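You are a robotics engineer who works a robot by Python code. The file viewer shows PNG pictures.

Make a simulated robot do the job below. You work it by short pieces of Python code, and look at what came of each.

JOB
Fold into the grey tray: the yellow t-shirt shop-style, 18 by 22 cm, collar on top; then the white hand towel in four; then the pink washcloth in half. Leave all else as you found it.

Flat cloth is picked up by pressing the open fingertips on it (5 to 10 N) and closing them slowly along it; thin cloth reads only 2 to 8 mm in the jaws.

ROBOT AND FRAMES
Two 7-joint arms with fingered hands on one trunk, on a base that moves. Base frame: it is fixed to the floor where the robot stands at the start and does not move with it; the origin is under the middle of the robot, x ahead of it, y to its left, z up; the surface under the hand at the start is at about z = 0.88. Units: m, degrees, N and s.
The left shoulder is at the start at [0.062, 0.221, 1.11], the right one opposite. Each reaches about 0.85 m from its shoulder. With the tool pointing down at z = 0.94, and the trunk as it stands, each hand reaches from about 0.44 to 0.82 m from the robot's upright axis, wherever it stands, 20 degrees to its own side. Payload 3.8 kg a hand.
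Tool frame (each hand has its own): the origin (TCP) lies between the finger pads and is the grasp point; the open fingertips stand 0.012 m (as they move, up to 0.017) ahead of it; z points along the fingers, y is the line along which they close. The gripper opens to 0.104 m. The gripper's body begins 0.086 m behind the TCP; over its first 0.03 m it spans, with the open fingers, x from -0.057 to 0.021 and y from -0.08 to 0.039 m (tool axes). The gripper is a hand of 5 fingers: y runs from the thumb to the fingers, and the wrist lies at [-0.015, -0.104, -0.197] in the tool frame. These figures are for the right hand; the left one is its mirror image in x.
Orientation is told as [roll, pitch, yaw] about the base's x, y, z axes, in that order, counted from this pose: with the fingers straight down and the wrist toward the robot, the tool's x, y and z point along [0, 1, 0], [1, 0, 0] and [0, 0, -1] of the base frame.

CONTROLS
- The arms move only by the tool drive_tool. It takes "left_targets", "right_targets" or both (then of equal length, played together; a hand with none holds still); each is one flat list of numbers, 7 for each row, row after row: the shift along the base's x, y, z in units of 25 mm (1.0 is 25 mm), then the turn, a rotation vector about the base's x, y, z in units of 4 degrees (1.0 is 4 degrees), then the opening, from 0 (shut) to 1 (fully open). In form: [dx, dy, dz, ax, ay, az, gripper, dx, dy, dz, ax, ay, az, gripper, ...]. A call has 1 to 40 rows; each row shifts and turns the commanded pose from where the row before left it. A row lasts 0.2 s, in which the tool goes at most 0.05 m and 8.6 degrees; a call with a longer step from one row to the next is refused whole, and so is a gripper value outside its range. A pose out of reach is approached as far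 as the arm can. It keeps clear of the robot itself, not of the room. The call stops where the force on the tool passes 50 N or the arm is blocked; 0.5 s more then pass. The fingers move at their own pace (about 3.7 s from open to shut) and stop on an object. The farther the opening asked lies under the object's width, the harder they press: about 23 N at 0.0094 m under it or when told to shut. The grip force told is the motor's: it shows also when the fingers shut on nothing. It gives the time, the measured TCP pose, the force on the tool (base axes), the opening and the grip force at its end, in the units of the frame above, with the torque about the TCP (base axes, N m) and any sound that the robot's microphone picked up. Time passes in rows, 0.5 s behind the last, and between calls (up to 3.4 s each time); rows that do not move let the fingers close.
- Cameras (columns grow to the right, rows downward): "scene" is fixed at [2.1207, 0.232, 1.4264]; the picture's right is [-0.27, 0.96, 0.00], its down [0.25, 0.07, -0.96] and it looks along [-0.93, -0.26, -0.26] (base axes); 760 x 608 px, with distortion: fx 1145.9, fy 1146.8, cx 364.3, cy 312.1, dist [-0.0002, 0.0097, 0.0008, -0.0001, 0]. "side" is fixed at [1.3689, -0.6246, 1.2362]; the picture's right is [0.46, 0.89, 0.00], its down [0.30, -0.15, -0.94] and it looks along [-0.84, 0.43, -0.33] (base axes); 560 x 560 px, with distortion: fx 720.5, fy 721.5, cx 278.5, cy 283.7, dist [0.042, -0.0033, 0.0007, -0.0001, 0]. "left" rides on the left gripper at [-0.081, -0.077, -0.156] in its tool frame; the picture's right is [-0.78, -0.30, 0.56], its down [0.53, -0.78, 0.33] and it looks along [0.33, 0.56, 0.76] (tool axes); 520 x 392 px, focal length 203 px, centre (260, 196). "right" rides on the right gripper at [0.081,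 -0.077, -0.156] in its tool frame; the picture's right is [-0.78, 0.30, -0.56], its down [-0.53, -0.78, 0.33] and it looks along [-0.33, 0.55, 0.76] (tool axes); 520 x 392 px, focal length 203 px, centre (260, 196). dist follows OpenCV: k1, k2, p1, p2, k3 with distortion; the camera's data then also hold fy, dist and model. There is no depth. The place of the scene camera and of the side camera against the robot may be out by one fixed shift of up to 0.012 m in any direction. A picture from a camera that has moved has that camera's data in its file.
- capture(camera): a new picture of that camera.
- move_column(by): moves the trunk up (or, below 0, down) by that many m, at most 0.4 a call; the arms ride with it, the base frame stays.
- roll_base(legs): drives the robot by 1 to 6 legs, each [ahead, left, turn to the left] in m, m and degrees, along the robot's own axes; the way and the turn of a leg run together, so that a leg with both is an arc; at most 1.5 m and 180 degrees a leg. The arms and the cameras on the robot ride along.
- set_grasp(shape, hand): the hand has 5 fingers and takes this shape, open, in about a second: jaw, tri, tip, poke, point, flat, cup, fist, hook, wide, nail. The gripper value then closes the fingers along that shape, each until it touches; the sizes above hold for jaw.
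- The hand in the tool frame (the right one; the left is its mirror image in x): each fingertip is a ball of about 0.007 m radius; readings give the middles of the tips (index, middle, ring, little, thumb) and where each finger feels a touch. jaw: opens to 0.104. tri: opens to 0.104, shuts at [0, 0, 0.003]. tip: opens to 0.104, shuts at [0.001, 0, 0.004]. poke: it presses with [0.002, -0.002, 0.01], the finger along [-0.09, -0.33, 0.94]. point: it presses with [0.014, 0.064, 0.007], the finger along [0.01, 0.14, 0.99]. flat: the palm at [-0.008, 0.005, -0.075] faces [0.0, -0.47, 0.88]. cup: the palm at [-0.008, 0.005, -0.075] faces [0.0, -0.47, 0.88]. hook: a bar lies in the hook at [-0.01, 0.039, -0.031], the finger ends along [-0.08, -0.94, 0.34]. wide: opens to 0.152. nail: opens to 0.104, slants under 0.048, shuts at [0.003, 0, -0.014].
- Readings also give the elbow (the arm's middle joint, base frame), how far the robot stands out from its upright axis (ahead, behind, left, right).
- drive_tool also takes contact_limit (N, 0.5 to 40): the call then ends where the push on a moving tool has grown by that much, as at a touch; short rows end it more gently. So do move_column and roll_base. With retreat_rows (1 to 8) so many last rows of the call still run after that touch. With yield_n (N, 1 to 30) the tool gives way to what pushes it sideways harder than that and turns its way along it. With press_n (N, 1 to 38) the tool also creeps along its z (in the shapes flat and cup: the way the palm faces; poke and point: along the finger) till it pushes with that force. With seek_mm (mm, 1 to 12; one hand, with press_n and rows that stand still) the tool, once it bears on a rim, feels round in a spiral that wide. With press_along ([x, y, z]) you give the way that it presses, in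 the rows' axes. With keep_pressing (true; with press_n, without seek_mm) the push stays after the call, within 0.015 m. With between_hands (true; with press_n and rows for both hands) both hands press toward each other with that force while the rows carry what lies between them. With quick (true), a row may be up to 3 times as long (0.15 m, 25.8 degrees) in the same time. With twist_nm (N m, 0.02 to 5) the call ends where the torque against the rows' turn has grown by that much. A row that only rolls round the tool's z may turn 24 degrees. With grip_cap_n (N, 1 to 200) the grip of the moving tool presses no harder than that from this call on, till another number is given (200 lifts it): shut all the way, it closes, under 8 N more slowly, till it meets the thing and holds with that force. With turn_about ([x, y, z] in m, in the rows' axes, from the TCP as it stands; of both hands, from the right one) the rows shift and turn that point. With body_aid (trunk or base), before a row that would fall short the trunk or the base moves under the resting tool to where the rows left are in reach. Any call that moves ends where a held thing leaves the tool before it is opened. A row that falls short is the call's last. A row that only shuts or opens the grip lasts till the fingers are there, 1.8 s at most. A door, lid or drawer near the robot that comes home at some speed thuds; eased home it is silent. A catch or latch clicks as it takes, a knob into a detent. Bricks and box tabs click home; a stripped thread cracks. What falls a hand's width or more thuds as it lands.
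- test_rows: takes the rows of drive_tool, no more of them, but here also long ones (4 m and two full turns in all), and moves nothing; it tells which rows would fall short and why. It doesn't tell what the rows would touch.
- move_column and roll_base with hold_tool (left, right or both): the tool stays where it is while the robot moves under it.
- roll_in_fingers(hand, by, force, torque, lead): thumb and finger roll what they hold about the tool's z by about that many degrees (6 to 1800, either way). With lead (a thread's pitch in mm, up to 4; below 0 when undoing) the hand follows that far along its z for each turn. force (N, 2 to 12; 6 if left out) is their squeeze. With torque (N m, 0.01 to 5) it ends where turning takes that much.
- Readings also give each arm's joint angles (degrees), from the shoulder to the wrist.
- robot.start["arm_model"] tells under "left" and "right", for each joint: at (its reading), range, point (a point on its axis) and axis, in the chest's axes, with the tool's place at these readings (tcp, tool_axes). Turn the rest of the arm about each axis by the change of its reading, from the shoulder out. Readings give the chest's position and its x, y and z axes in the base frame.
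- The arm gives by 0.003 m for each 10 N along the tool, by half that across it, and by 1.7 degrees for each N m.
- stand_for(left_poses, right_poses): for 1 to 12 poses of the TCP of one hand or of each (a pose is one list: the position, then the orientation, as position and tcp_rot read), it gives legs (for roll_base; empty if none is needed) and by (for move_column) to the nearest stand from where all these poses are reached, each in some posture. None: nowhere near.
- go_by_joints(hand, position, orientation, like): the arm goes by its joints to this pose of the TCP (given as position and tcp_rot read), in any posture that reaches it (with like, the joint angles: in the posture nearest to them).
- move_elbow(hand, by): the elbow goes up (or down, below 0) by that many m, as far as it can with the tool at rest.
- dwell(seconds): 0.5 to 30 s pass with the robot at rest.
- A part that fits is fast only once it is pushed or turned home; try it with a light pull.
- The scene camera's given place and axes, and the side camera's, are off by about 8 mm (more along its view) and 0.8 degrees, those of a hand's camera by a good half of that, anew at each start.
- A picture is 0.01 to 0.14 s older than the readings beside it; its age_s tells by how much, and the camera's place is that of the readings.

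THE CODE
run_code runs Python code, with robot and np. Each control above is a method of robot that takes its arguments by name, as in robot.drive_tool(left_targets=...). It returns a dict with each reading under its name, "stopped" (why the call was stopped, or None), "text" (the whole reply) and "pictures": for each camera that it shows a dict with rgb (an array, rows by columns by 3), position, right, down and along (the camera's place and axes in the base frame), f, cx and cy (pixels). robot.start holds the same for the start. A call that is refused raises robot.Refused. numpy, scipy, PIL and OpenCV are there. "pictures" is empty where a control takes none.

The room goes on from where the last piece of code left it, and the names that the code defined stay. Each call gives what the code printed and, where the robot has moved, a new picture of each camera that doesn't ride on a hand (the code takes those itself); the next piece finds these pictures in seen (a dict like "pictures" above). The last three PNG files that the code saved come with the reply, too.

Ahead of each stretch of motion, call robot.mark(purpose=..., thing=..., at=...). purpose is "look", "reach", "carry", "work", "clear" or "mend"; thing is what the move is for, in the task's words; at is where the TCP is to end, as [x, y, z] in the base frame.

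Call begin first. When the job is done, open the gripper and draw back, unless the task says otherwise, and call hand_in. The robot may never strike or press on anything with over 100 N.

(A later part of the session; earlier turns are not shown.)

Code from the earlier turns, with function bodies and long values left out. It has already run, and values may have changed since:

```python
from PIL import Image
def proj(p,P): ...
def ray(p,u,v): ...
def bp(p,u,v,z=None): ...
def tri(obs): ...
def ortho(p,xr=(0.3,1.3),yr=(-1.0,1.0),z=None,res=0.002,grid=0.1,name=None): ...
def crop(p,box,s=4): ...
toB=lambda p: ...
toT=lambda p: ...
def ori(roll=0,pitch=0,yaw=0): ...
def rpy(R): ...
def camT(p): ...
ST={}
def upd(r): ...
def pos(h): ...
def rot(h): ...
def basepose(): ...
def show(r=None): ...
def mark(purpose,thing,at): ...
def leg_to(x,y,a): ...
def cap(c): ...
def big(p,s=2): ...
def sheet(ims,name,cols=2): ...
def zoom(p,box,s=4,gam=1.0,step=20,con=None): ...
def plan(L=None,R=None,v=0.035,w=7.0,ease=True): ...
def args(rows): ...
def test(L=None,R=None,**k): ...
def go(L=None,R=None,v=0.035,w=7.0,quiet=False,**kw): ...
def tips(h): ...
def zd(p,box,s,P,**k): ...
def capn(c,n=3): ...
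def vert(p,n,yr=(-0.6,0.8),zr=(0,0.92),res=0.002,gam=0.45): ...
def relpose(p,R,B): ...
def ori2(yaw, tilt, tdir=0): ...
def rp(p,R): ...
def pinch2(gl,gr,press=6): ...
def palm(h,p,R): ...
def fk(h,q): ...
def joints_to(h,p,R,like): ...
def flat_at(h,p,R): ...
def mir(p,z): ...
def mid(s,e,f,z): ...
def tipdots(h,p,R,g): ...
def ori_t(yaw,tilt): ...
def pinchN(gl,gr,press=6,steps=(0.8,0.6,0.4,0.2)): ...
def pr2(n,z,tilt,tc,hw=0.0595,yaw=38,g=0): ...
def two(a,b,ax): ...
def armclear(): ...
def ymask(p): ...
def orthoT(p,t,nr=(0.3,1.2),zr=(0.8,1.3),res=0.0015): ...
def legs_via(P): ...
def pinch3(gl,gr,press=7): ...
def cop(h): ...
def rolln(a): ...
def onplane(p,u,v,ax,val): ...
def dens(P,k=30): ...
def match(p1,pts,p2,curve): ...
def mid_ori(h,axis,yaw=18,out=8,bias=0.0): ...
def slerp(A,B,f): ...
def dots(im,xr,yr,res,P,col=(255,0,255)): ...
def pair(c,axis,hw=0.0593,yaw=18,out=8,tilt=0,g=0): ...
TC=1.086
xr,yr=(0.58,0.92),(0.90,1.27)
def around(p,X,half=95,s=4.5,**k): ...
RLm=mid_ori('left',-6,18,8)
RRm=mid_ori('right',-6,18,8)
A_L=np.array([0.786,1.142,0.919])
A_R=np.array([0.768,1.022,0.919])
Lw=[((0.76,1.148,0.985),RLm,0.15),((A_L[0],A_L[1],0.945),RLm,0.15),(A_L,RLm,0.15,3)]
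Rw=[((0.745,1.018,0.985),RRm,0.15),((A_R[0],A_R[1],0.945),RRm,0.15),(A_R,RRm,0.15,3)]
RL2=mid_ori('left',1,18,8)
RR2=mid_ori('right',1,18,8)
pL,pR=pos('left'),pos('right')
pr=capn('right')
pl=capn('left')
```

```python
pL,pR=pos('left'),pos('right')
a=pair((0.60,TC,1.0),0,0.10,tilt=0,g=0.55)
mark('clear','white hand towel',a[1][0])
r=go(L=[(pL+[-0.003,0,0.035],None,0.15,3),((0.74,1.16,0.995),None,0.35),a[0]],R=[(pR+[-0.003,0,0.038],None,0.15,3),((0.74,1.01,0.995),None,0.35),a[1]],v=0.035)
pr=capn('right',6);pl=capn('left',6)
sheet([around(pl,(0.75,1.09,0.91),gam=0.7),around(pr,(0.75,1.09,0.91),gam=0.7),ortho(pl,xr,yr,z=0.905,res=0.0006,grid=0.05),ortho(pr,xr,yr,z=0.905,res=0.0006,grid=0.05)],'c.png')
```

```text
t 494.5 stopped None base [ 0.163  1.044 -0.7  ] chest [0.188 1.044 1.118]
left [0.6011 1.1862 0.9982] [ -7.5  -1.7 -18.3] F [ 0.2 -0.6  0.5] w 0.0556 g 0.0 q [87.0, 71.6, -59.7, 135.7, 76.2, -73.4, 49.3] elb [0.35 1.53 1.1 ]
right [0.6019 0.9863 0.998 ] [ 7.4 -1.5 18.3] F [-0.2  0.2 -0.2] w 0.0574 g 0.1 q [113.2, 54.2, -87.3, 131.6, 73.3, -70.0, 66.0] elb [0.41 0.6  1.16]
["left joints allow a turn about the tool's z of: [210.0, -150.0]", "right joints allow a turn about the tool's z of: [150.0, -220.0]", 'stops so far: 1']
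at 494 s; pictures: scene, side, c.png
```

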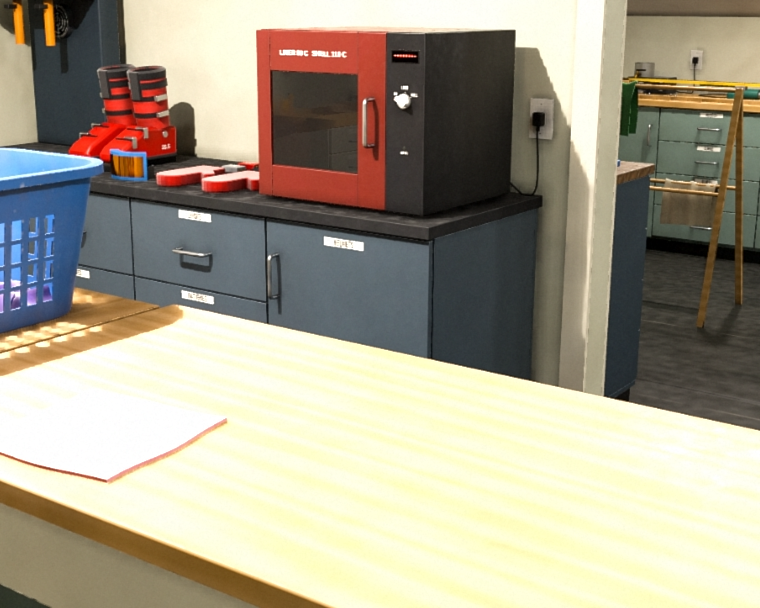

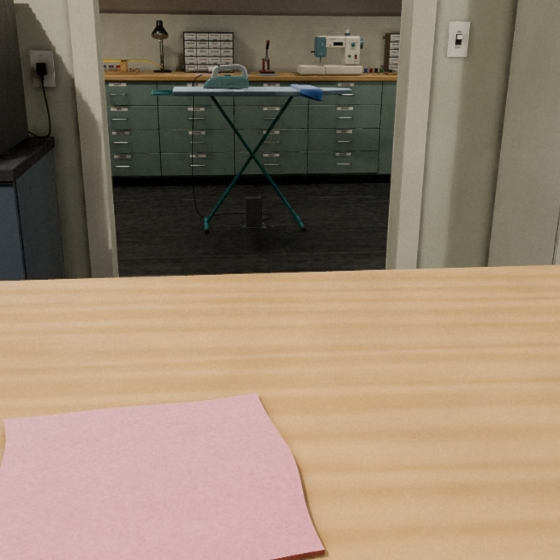

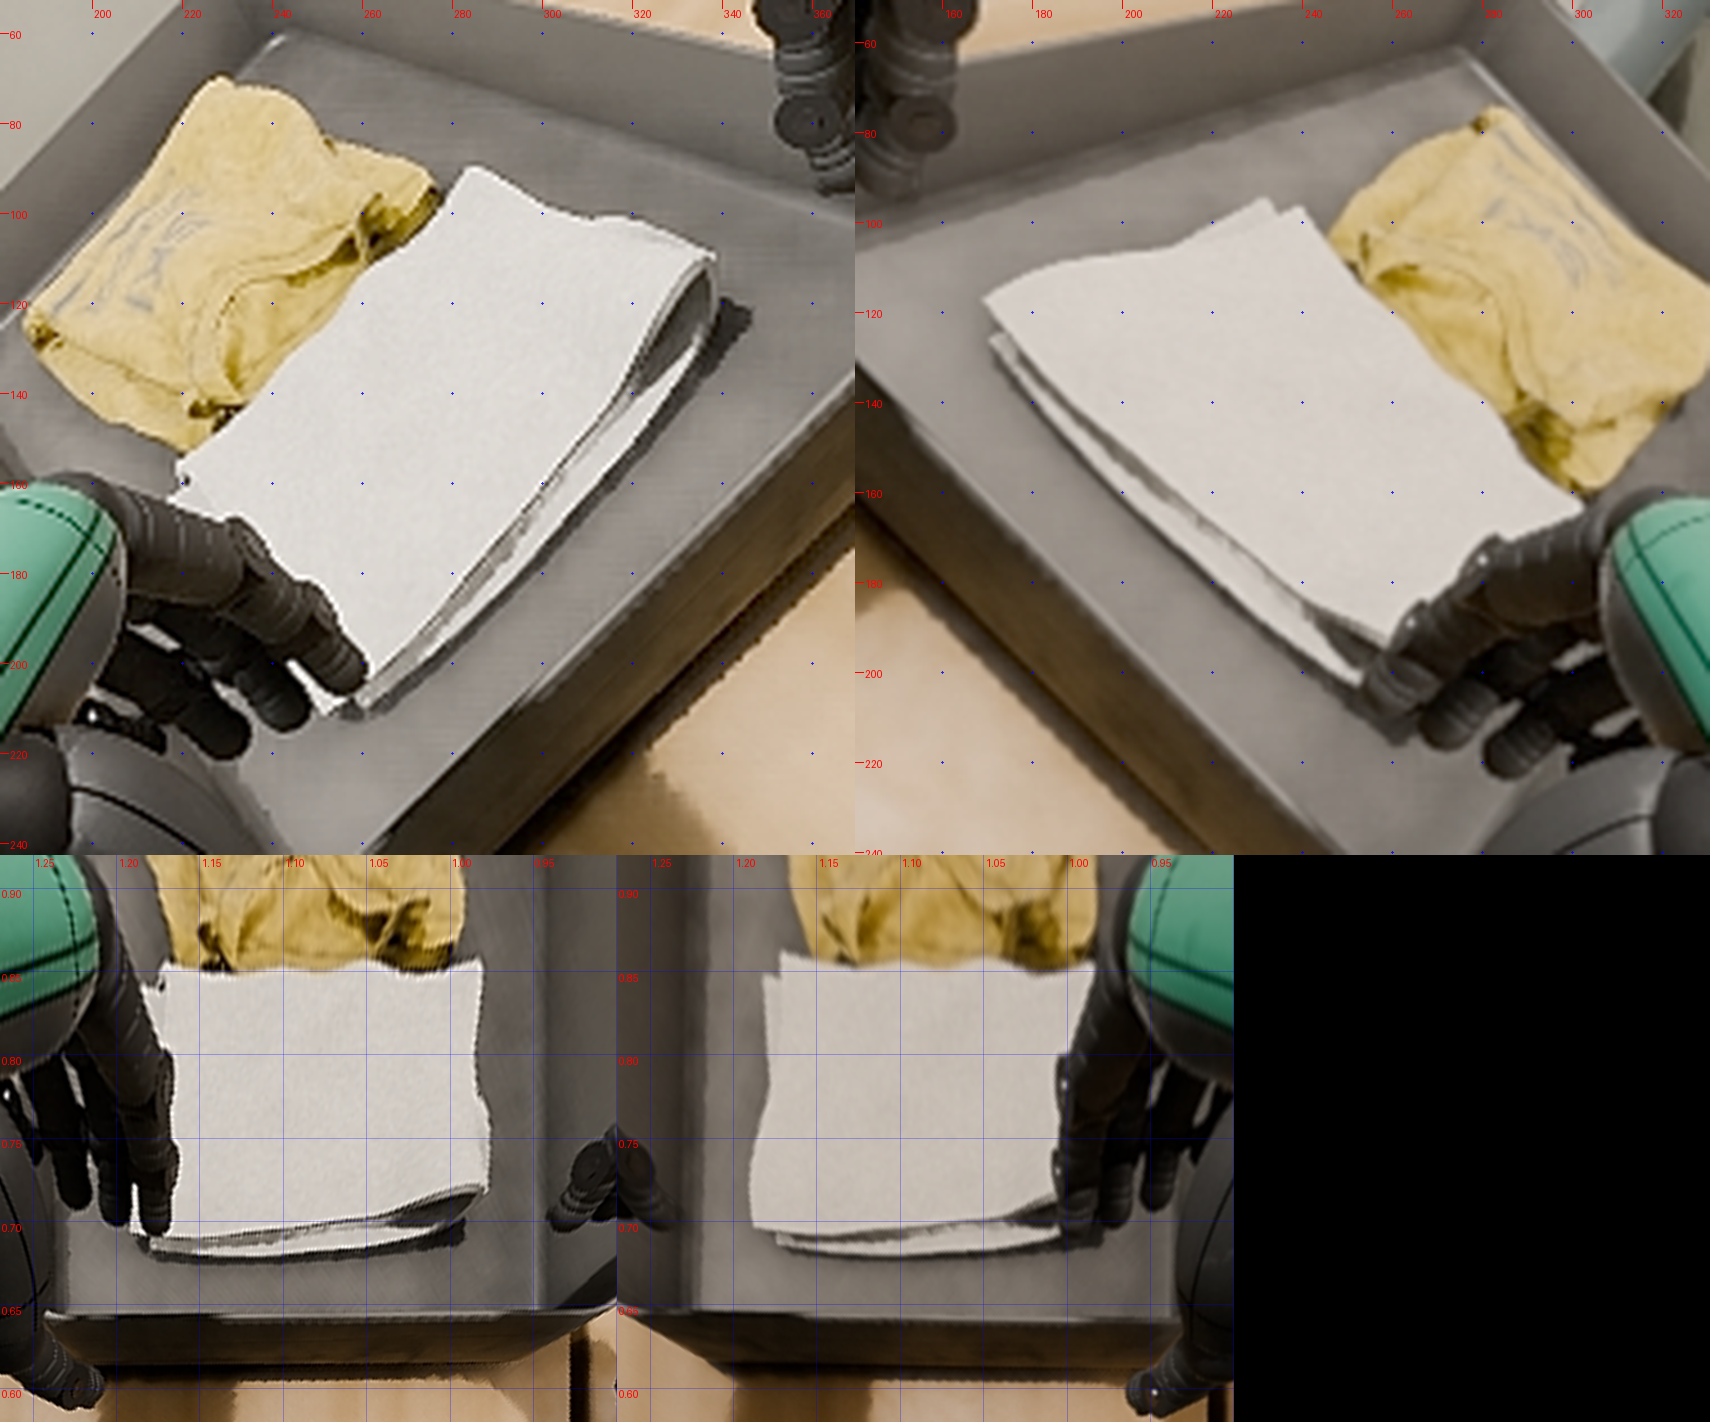

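```python
legs=legs_via([(0.16,-0.162,0)]); print(legs)
mark('reach','pink washcloth',(0.60,-0.26,1.0))
r=upd(robot.roll_base(legs=legs)); show()
pr=capn('right');pl=capn('left');ps=capn('side');pc=capn('scene')
xr,yr=(0.78,1.16),(-0.36,0.04)
sheet([ortho(p_,xr,yr,z=0.884,res=0.0006,grid=0.05) for p_ in(pl,pr,ps,pc)],'c.png')
```

```text
[[0.00476431227834982, -1.2056413966598196, 0.6999999999999993]]
t 501.2 stopped None base [ 0.162 -0.163  0.1  ] chest [ 0.187 -0.156  1.118]
left [ 0.5992 -0.009   0.9984] [ -7.5  -1.7 -17.6] F [ 0.3 -0.7  0.2] w 0.0556 g 0.2 q [87.0, 71.6, -59.7, 135.5, 76.2, -73.4, 49.1] elb [0.34 0.33 1.1 ]
right [ 0.6014 -0.2099  0.999 ] [ 7.4 -1.6 19. ] F [-0.5  0.1 -0.1] w 0.0574 g 0.1 q [113.2, 54.3, -87.2, 131.6, 73.4, -70.0, 65.8] elb [ 0.42 -0.6   1.15]
at 501 s; pictures: scene, side, c.png
```

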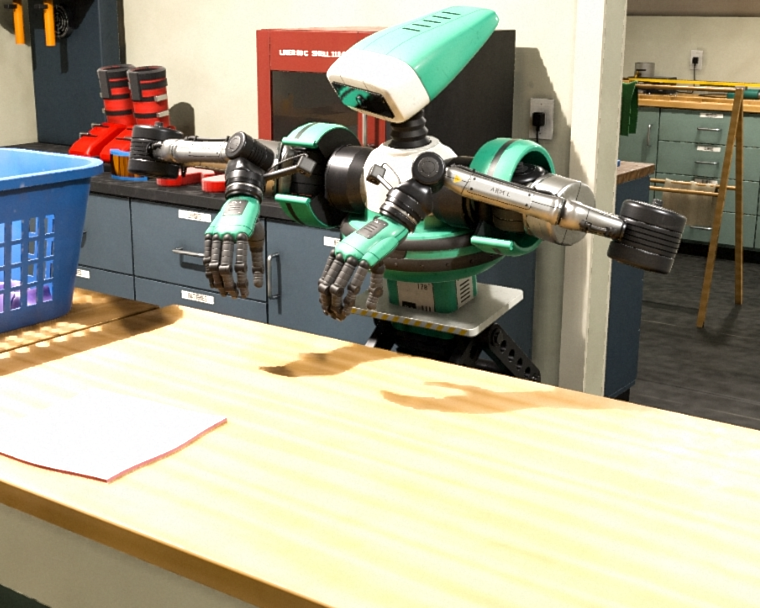

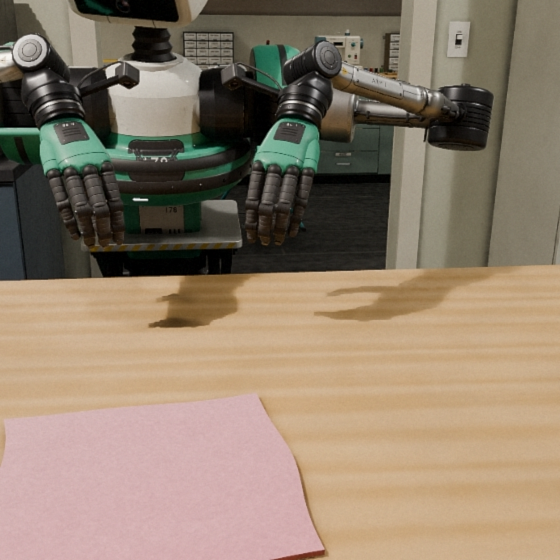

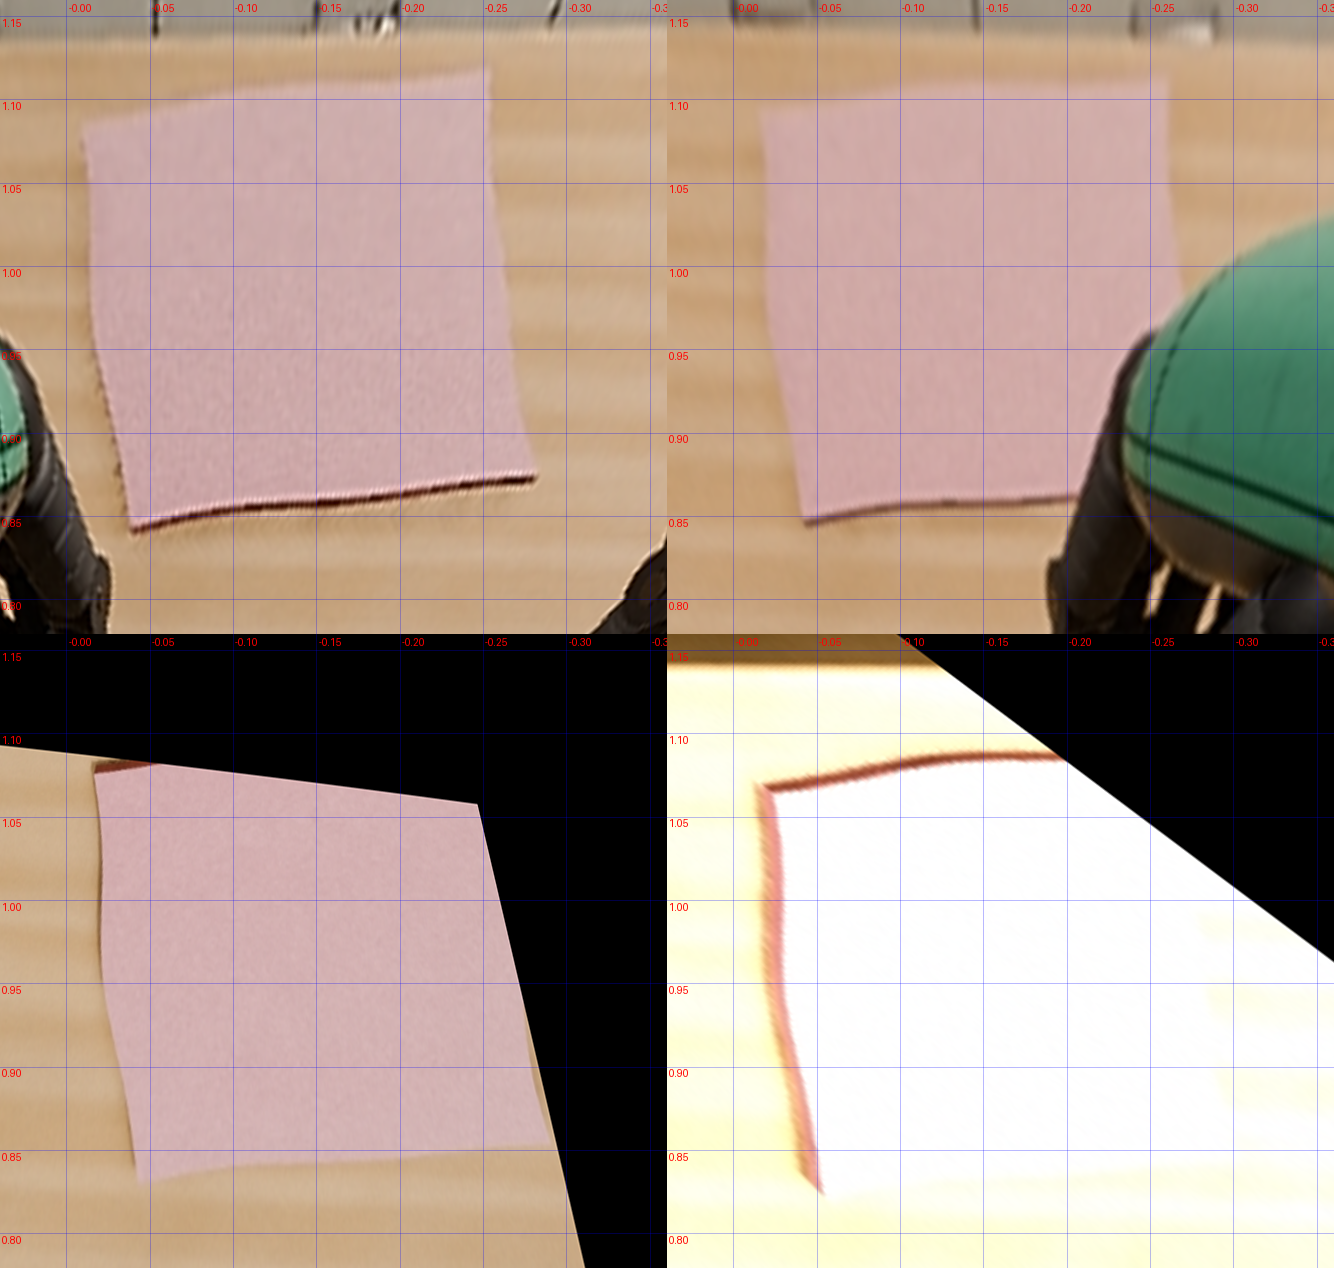

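```python
G=0.65; TH=np.array([0,-0.0412,0.003]); HW=0.08; YW=7
def thumbpair(cn,ct,axis,tilt,zt,g=G):
    # (cn,ct): where the pair's TCP centre would be with level hands; thumbs keep their places while the hands tilt
    l0,r0=pair((cn,ct,0),axis,HW,YW,8,0); l1,r1=pair((cn,ct,0),axis,HW,YW,8,tilt); out=[]
    for a,b in((l0,l1),(r0,r1)):
        th=a[0]+a[1]@TH; th[2]=zt; out.append((th-b[1]@TH,b[1],g))
    return out
for tl in(30,35,40,45):
    h=thumbpair(0.977,-0.147,6,tl,0.93);d_=thumbpair(0.977,-0.147,6,tl,0.892)
    print(tl,d_[0][0].round(3),d_[1][0].round(3)); test(L=[h[0],d_[0]],R=[h[1],d_[1]])
```

```text
30 [ 0.961 -0.068  0.916] [ 0.978 -0.227  0.916]
13 rows: every row is in reach
left fingertips at the last pose, as now bent (base frame): [[0.903, -0.42, 0.931], [0.91, -0.405, 0.93], [0.916, -0.389, 0.932], [0.919, -0.373, 0.944], [0.848, -0.391, 0.894]]
right fingertips at the last pose, as now bent (base frame): [[0.867, -0.554, 0.931], [0.866, -0.571, 0.93], [0.864, -0.588, 0.932], [0.858, -0.602, 0.944], [0.805, -0.553, 0.894]]
35 [ 0.959 -0.068  0.919] [ 0.976 -0.228  0.919]
13 rows: every row is in reach
left fingertips at the last pose, as now bent (base frame): [[0.899, -0.42, 0.936], [0.906, -0.405, 0.935], [0.913, -0.389, 0.937], [0.914, -0.372, 0.949], [0.848, -0.392, 0.894]]
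right fingertips at the last pose, as now bent (base frame): [[0.864, -0.554, 0.937], [0.862, -0.571, 0.936], [0.86, -0.588, 0.939], [0.853, -0.602, 0.95], [0.805, -0.554, 0.895]]
40 [ 0.956 -0.069  0.921] [ 0.973 -0.228  0.921]
13 rows: every row is in reach
left fingertips at the last pose, as now bent (base frame): [[0.895, -0.419, 0.942], [0.903, -0.403, 0.941], [0.909, -0.387, 0.943], [0.909, -0.371, 0.955], [0.848, -0.391, 0.894]]
right fingertips at the last pose, as now bent (base frame): [[0.86, -0.552, 0.942], [0.859, -0.569, 0.941], [0.856, -0.586, 0.944], [0.848, -0.6, 0.954], [0.805, -0.553, 0.895]]
45 [ 0.954 -0.069  0.924] [ 0.971 -0.228  0.924]
13 rows: every row is in reach
left fingertips at the last pose, as now bent (base frame): [[0.891, -0.418, 0.946], [0.899, -0.403, 0.946], [0.904, -0.387, 0.948], [0.904, -0.37, 0.959], [0.848, -0.392, 0.895]]
right fingertips at the last pose, as now bent (base frame): [[0.855, -0.552, 0.946], [0.854, -0.569, 0.946], [0.851, -0.586, 0.949], [0.842, -0.599, 0.959], [0.804, -0.554, 0.895]]
at 501 s; pictures: scene, side
```

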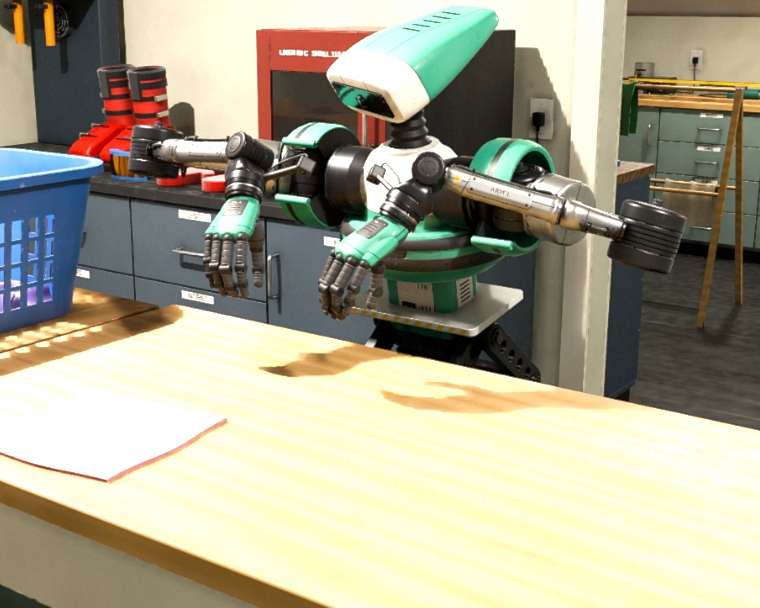

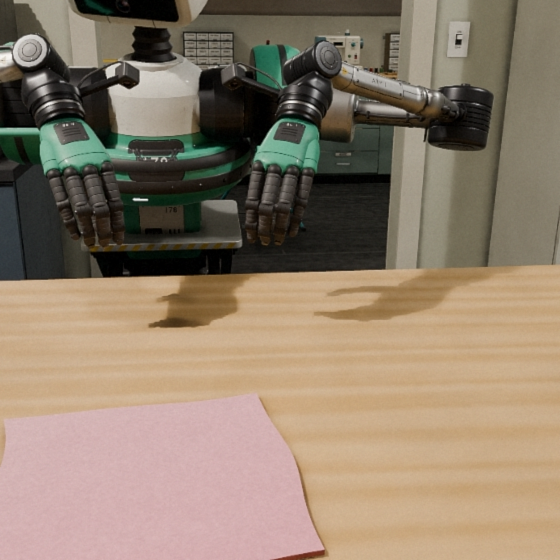

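```python
h=thumbpair(0.978,-0.147,6,30,0.915)
m=thumbpair(0.90,-0.14,5,24,0.955)
dr=[thumbpair(0.978,-0.147,6,30,0.892)]+[thumbpair(0.978-0.18*f,-0.147-0.013*f,6*(1-f),30*(1-f),0.892) for f in(0.25,0.5,0.75,1)]
test(L=[m[0],h[0]]+[d_[0] for d_ in dr],R=[m[1],h[1]]+[d_[1] for d_ in dr])
mark('reach','pink washcloth',dr[0][1][0])
r=go(L=[m[0],h[0]],R=[m[1],h[1]],v=0.04)
pr=capn('right');pl=capn('left')
T_=np.r_[tips('right')[[4]],tips('left')[[4]]]; print(T_.round(4))
sheet([dots(ortho(p_,xr,yr,z=0.885,res=0.0005,grid=0.05),xr,yr,0.0005,T_) for p_ in(pl,pr)],'c.png')
```

```text
21 rows: every row is in reach
left fingertips at the last pose, as now bent (base frame): [[0.747, -0.379, 0.894], [0.755, -0.364, 0.892], [0.764, -0.349, 0.892], [0.774, -0.335, 0.903], [0.686, -0.34, 0.892]]
right fingertips at the last pose, as now bent (base frame): [[0.697, -0.508, 0.894], [0.693, -0.524, 0.892], [0.69, -0.541, 0.893], [0.688, -0.557, 0.904], [0.626, -0.496, 0.892]]
t 504.5 stopped None base [ 0.161 -0.162  0.1  ] chest [ 0.187 -0.157  1.118]
left [ 0.9632 -0.0676  0.9381] [ -4.  -31.6  -2.1] F [-0.4 -1.2 -1.2] w 0.0672 g 0.0 q [83.9, 22.1, -71.6, 63.5, 20.1, -40.6, 59.8] elb [0.5  0.15 1.04]
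right [ 0.9786 -0.2275  0.9393] [  3.8 -31.4  14.1] F [-0.8 -0.5 -0.1] w 0.0696 g 0.0 q [96.4, 20.5, -93.6, 53.0, 47.0, -21.1, 50.1] elb [ 0.51 -0.45  1.09]
["left joints allow a turn about the tool's z of: [20.0, -70.0]", "right joints allow a turn about the tool's z of: [70.0, 0.0]", 'stops so far: 1']
[[ 0.9452 -0.2356  0.915 ]
 [ 0.9292 -0.0659  0.9135]]
at 505 s; pictures: scene, side, c.png
```

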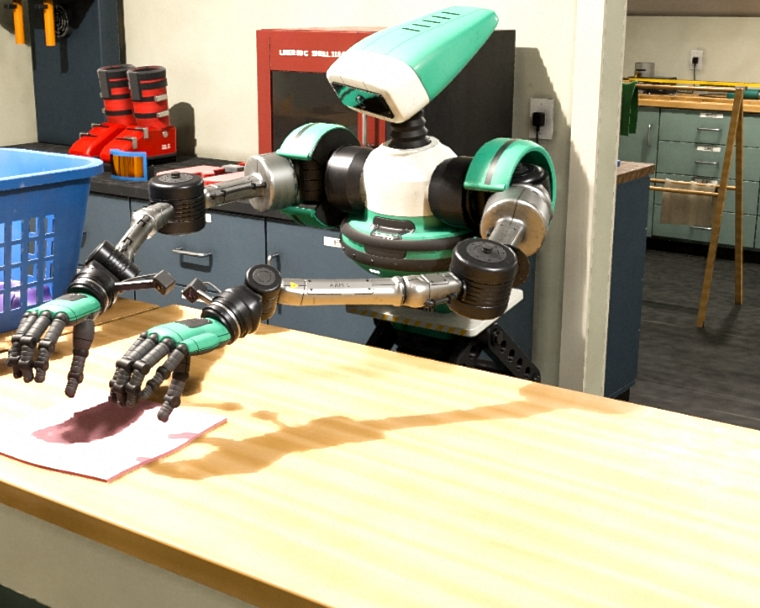

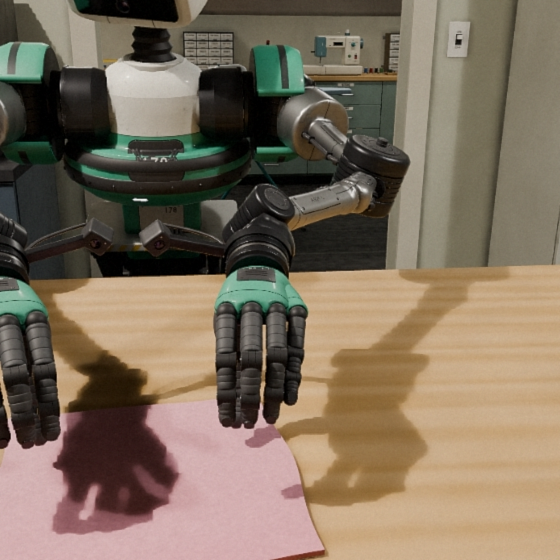

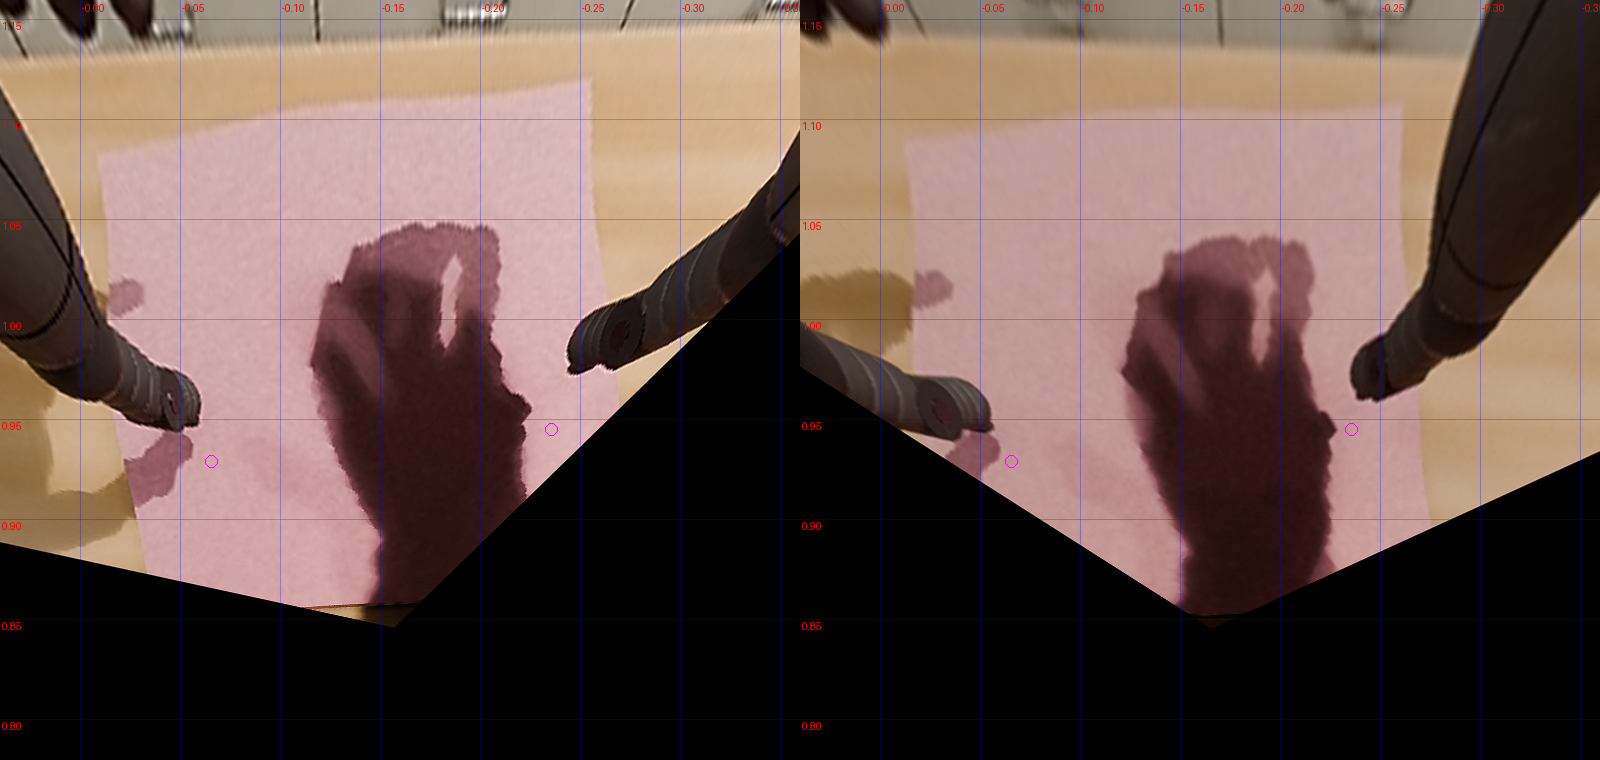

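```python
CN=0.972
d0=thumbpair(CN,-0.147,6,30,0.894)
r=go(L=[d0[0]+(3,)],R=[d0[1]+(3,)],quiet=True)
print(tips('left')[4],tips('right')[4],toT(ST['left_contact_force']),toT(ST['right_contact_force']))
mark('work','pink washcloth',(CN-0.18,-0.24,0.897))
dr=[thumbpair(CN-0.18*f,-0.147-0.013*f,6*(1-f),30*(1-f),0.894) for f in(0.25,0.5,0.75,1)]
r=go(L=[(None,None,G,3)]+[d_[0]+(3,) for d_ in dr],R=[(None,None,G,3)]+[d_[1]+(3,) for d_ in dr],press_n=4,press_along=[0,0,-1])
for h in('left','right'): print(h,cop(h),ST[h+'_fingertips']); print(tips(h).round(4))
pr=capn('right');pl=capn('left')
xr,yr=(0.62,0.98),(-0.34,0.02)
T_=np.r_[tips('right')[[0,1,2,4]],tips('left')[[0,1,2,4]]]
sheet([dots(ortho(p_,xr,yr,z=0.885,res=0.0005,grid=0.05),xr,yr,0.0005,T_) for p_ in(pl,pr)],'c.png')
```

```text
["left joints allow a turn about the tool's z of: [20.0, -70.0]", "right joints allow a turn about the tool's z of: [70.0, 0.0]", 'stops so far: 1']
[ 0.9241 -0.0681  0.8966] [ 0.9413 -0.2351  0.8955] [ 0.0943 -0.8192  2.3   ] [-0.4328 -0.2695  2.    ]
t 509.2 stopped None base [ 0.161 -0.162  0.1  ] chest [ 0.187 -0.157  1.118]
left [ 0.7916 -0.0797  0.9016] [-7.7 -1.4 -6.7] F [ 0.2 -0.9  0.8] w 0.0665 g 0.2 q [80.9, 35.6, -67.4, 92.8, 51.2, -69.6, 50.1] elb [0.47 0.21 1.04]
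right [ 0.792  -0.2402  0.8989] [ 8.2 -1.8  6.5] F [0.7 0.4 3.2] w 0.0693 g 0.0 q [96.8, 40.0, -88.8, 93.5, 60.5, -58.4, 57.6] elb [ 0.47 -0.54  1.1 ]
["left joints allow a turn about the tool's z of: [100.0, -110.0]", "right joints allow a turn about the tool's z of: [110.0, -100.0]", 'stops so far: 1']
left (array([ 0.1495, -0.0075]), np.float64(0.8)) [[-0.0055, 0.0406, 0.0038], [0.0111, 0.0411, 0.0038], [0.0278, 0.0425, 0.0006], [0.0418, 0.042, -0.012], [0.0013, -0.0428, 0.0021]]
[[ 0.8313 -0.0903  0.8996]
 [ 0.8338 -0.074   0.8974]
 [ 0.8372 -0.0573  0.8983]
 [ 0.8382 -0.0418  0.9089]
 [ 0.7493 -0.0737  0.8983]]
right (array([-0.015 ,  0.0038]), np.float64(3.2)) [[0.006, 0.0407, 0.0041], [-0.0105, 0.042, 0.0037], [-0.0279, 0.0407, 0.0012], [-0.0428, 0.0435, -0.0132], [-0.0001, -0.0422, 0.0029]]
[[ 0.8318 -0.2291  0.897 ]
 [ 0.835  -0.2452  0.8951]
 [ 0.8357 -0.2628  0.895 ]
 [ 0.84   -0.2792  0.9072]
 [ 0.7502 -0.2446  0.8947]]
at 509 s; pictures: scene, side, c.png
```

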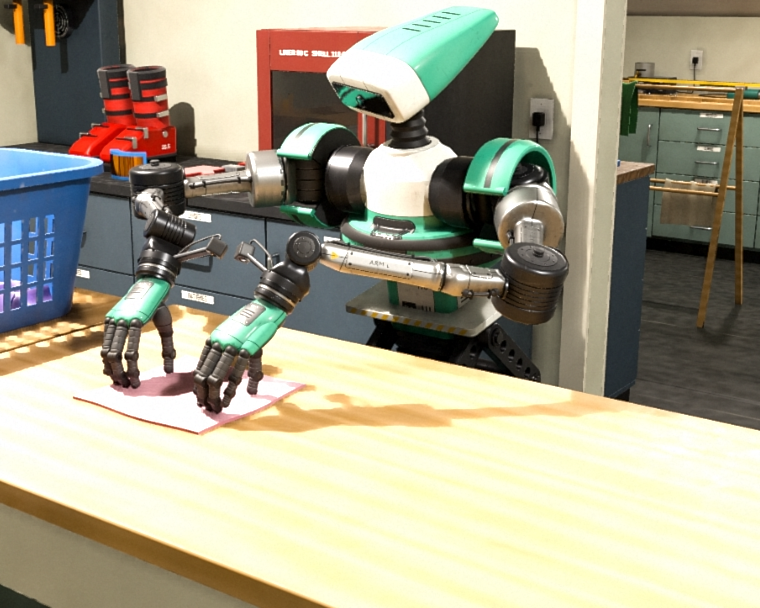

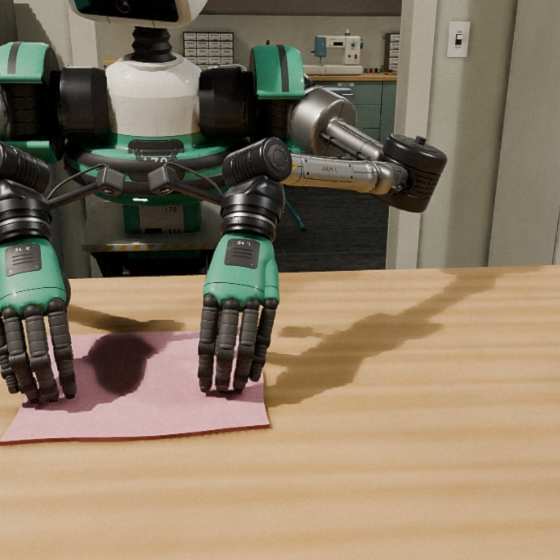

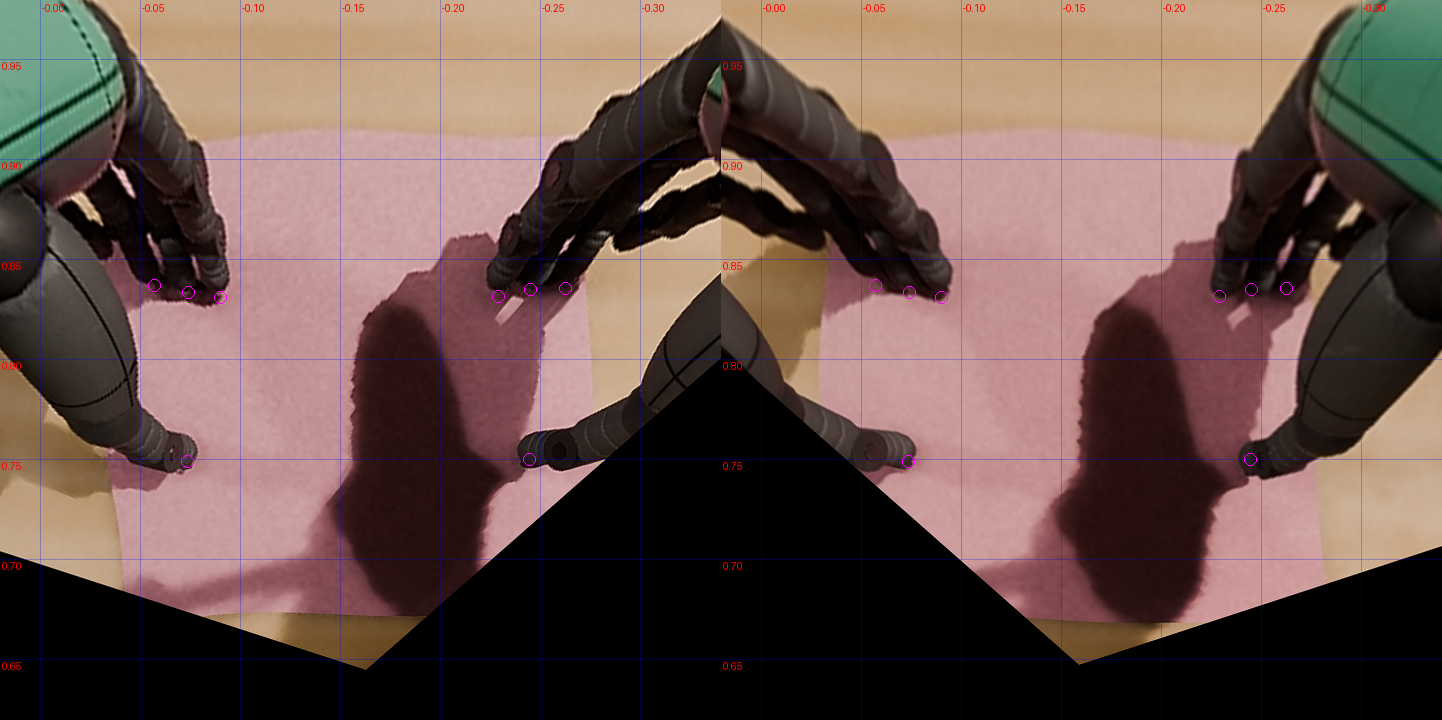

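```python
r=go(L=[(None,None,G,5)],R=[(None,None,G,5)],press_n=7,quiet=True)
c=[cop(h) for h in('left','right')]; print(c,pos('left'),pos('right'))
if all(abs(x[0][1])<0.03 and x[1]>4 for x in c):
    r=go(L=[(None,None,0.3,1),(None,None,0.3,1)],R=[(None,None,0.3,1),(None,None,0.3,1)],press_n=7)
for h in('left','right'): print(h,cop(h),ST[h+'_fingertips'])
pr=capn('right');pl=capn('left')
sheet([Image.fromarray(pl['rgb']).resize((780,588)),Image.fromarray(pr['rgb']).resize((780,588))],'c.png')
```

```text
['left_mean force: [0.32, 0.78, 5.11]', 'right_mean force: [0.63, -0.1, 5.52]', "left joints allow a turn about the tool's z of: [100.0, -110.0]", "right joints allow a turn about the tool's z of: [110.0, -100.0]", 'stops so far: 1']
[(array([ 0.0213, -0.0075]), np.float64(6.2)), (array([-0.0128, -0.0113]), np.float64(7.1))] [ 0.7918 -0.0804  0.9004] [ 0.7915 -0.2399  0.8982]
t 512.5 stopped None base [ 0.162 -0.162  0.1  ] chest [ 0.186 -0.157  1.118]
left [ 0.7929 -0.0819  0.8997] [-7.6 -1.9 -6.9] F [ 1.8 -3.3  6.3] w 0.0217 g 2.0 q [80.6, 35.3, -67.5, 92.5, 50.5, -69.0, 50.1] elb [0.47 0.21 1.04]
right [ 0.7927 -0.2389  0.897 ] [ 8.2 -2.2  6.7] F [1.8 1.8 6.1] w 0.0192 g 2.7 q [96.5, 39.7, -88.8, 93.4, 59.9, -58.1, 57.8] elb [ 0.47 -0.54  1.1 ]
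['left_mean force: [0.23, -2.7, 5.59]', 'right_mean force: [1.64, 1.02, 5.13]', "left joints allow a turn about the tool's z of: [100.0, -110.0]", "right joints allow a turn about the tool's z of: [110.0, -100.0]", 'stops so far: 1']
left (array([0.046 , 0.0134]), np.float64(6.3)) [[-0.0056, 0.0141, 0.0028], [0.0118, 0.018, 0.0033], [0.0272, 0.0149, 0.0013], [0.0428, 0.0157, -0.0126], [-0.0007, -0.0131, 0.0013]]
right (array([-0.0167,  0.021 ]), np.float64(6.1)) [[0.0059, 0.0121, 0.0029], [-0.0107, 0.015, 0.0023], [-0.0283, 0.0106, 0.0002], [-0.0434, 0.0127, -0.0121], [0.0011, -0.0133, 0.001]]
at 513 s; pictures: scene, side, c.png
```

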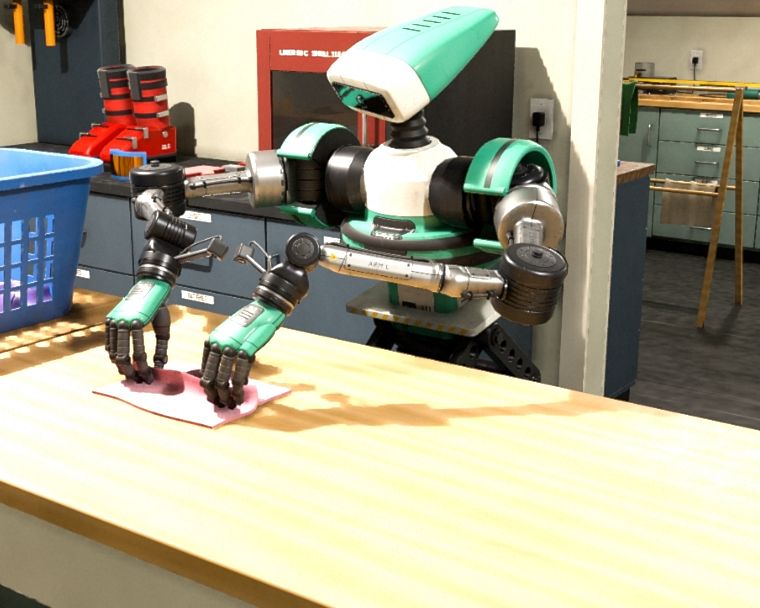

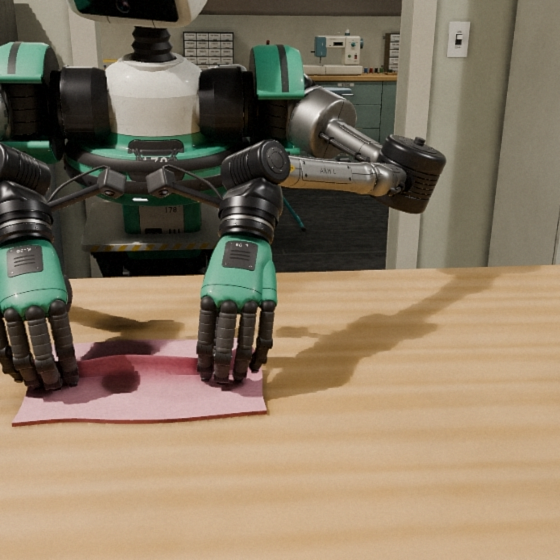

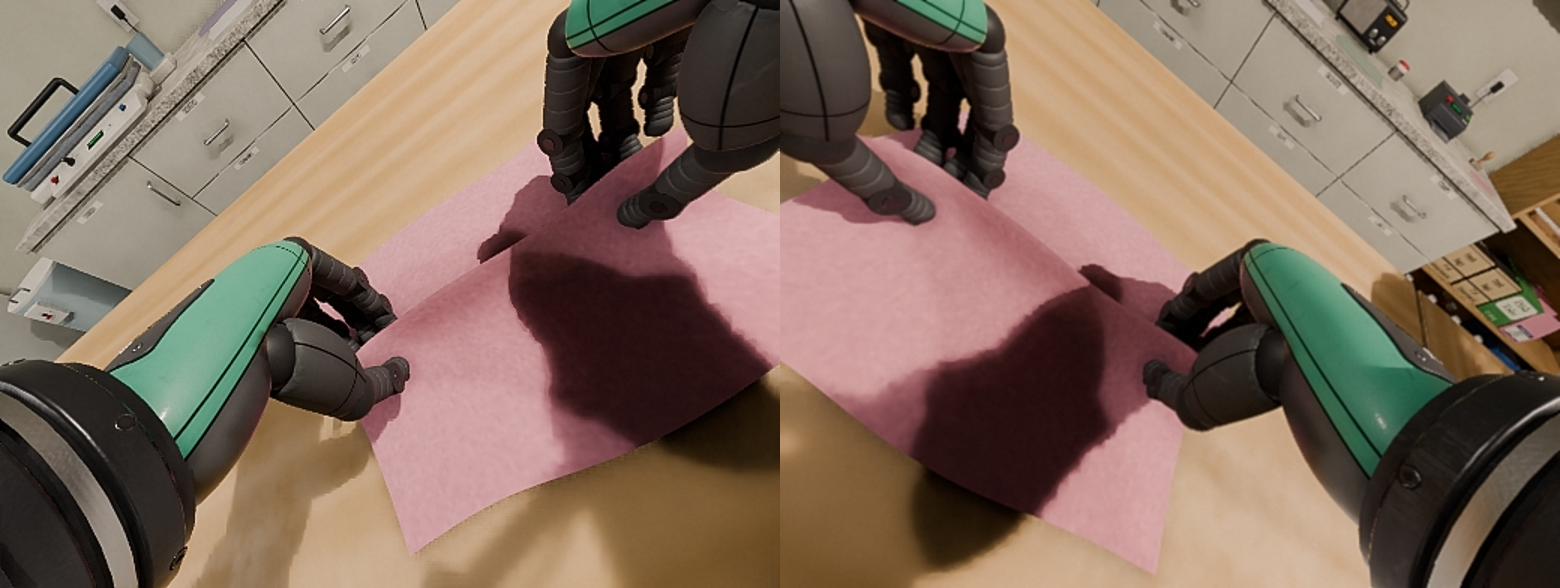

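```python
r=go(L=[(None,None,0,1),(None,None,0,3)],R=[(None,None,0,1),(None,None,0,3)],press_n=6)
for h in('left','right'): print(h,ST[h+'_fingertips'])
hw=np.linalg.norm((pos('left')-pos('right'))[:2])/2-0.0005; print(hw)
if not r['stopped']:
    Ws=[pair((0.7925,-0.1605,0.925),0,hw,YW,8),pair((0.7925,-0.1605,0.99),0,hw,YW,8)]
    mark('carry','pink washcloth',Ws[-1][1][0])
    r=go(L=[Ws[0][0]+(3,),Ws[1][0]+(3,)],R=[Ws[0][1]+(3,),Ws[1][1]+(3,)])
    for h in('left','right'): print(h,ST[h+'_fingertips'])
pr=capn('right');pl=capn('left');ps=capn('side');pc=capn('scene')
sheet([Image.fromarray(pl['rgb']).resize((780,588)),Image.fromarray(pr['rgb']).resize((780,588)),zoom(ps,(0,230,300,420),s=2.6),zoom(pc,(70,290,320,440),s=3.2,gam=1.8)],'c.png')
```

```text
t 514.5 stopped None base [ 0.161 -0.162  0.1  ] chest [ 0.185 -0.157  1.118]
left [ 0.7919 -0.0814  0.8993] [-7.7 -1.8 -6.8] F [ 0.4 -2.1  6.2] w 0.0077 g 22.6 q [80.5, 35.3, -67.4, 92.5, 50.6, -69.0, 50.2] elb [0.47 0.21 1.04]
right [ 0.7916 -0.2389  0.8974] [ 8.2 -2.   6.7] F [-0.   1.2  6.4] w 0.0053 g 23.3 q [96.5, 39.7, -88.8, 93.4, 60.1, -58.2, 57.7] elb [ 0.47 -0.54  1.1 ]
['left_mean force: [-0.63, -2.36, 5.61]', 'right_mean force: [0.13, 1.67, 6.23]', "left joints allow a turn about the tool's z of: [100.0, -110.0]", "right joints allow a turn about the tool's z of: [110.0, -100.0]", 'stops so far: 1']
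left [[-0.007, 0.0095, 0.0035], [0.0104, 0.0087, 0.0024], [0.0266, 0.0055, -0.0009], [0.0425, 0.0069, -0.012], [-0.0011, -0.0084, 0.0007]]
right [[0.0017, 0.0066, 0.0026], [-0.0109, 0.0061, 0.0028], [-0.0271, 0.0009, -0.0012], [-0.043, 0.0036, -0.0121], [-0.0002, -0.0085, 0.0014]]
0.0782397294889943
t 516.4 stopped None base [ 0.161 -0.162  0.1  ] chest [ 0.187 -0.157  1.117]
left [ 0.7925 -0.0821  0.9855] [-8.  -1.3 -6.9] F [ 0.3 -0.7 -0.1] w 0.0035 g 23.0 q [88.0, 33.3, -62.4, 91.1, 56.9, -78.2, 47.2] elb [0.48 0.2  1.07]
right [ 0.7932 -0.2396  0.9861] [ 8.1 -1.3  6.8] F [-0.4  0.3 -0.3] w 0.0 g 22.9 q [104.5, 38.7, -84.4, 91.6, 69.4, -66.7, 52.5] elb [ 0.47 -0.54  1.13]
["left joints allow a turn about the tool's z of: [100.0, -110.0]", "right joints allow a turn about the tool's z of: [110.0, -100.0]", 'stops so far: 1']
left [[-0.0096, 0.0094, 0.0042], [0.0114, 0.0106, 0.004], [0.0267, 0.0047, -0.0013], [0.0433, 0.005, -0.0115], [-0.0026, -0.0089, 0.0023]]
right [[0.0053, 0.0066, 0.0056], [-0.0107, 0.0005, 0.0022], [-0.0264, -0.0012, -0.0018], [-0.043, 0.0018, -0.0116], [0.0051, -0.0083, 0.0026]]
at 517 s; pictures: scene, side, c.png
```

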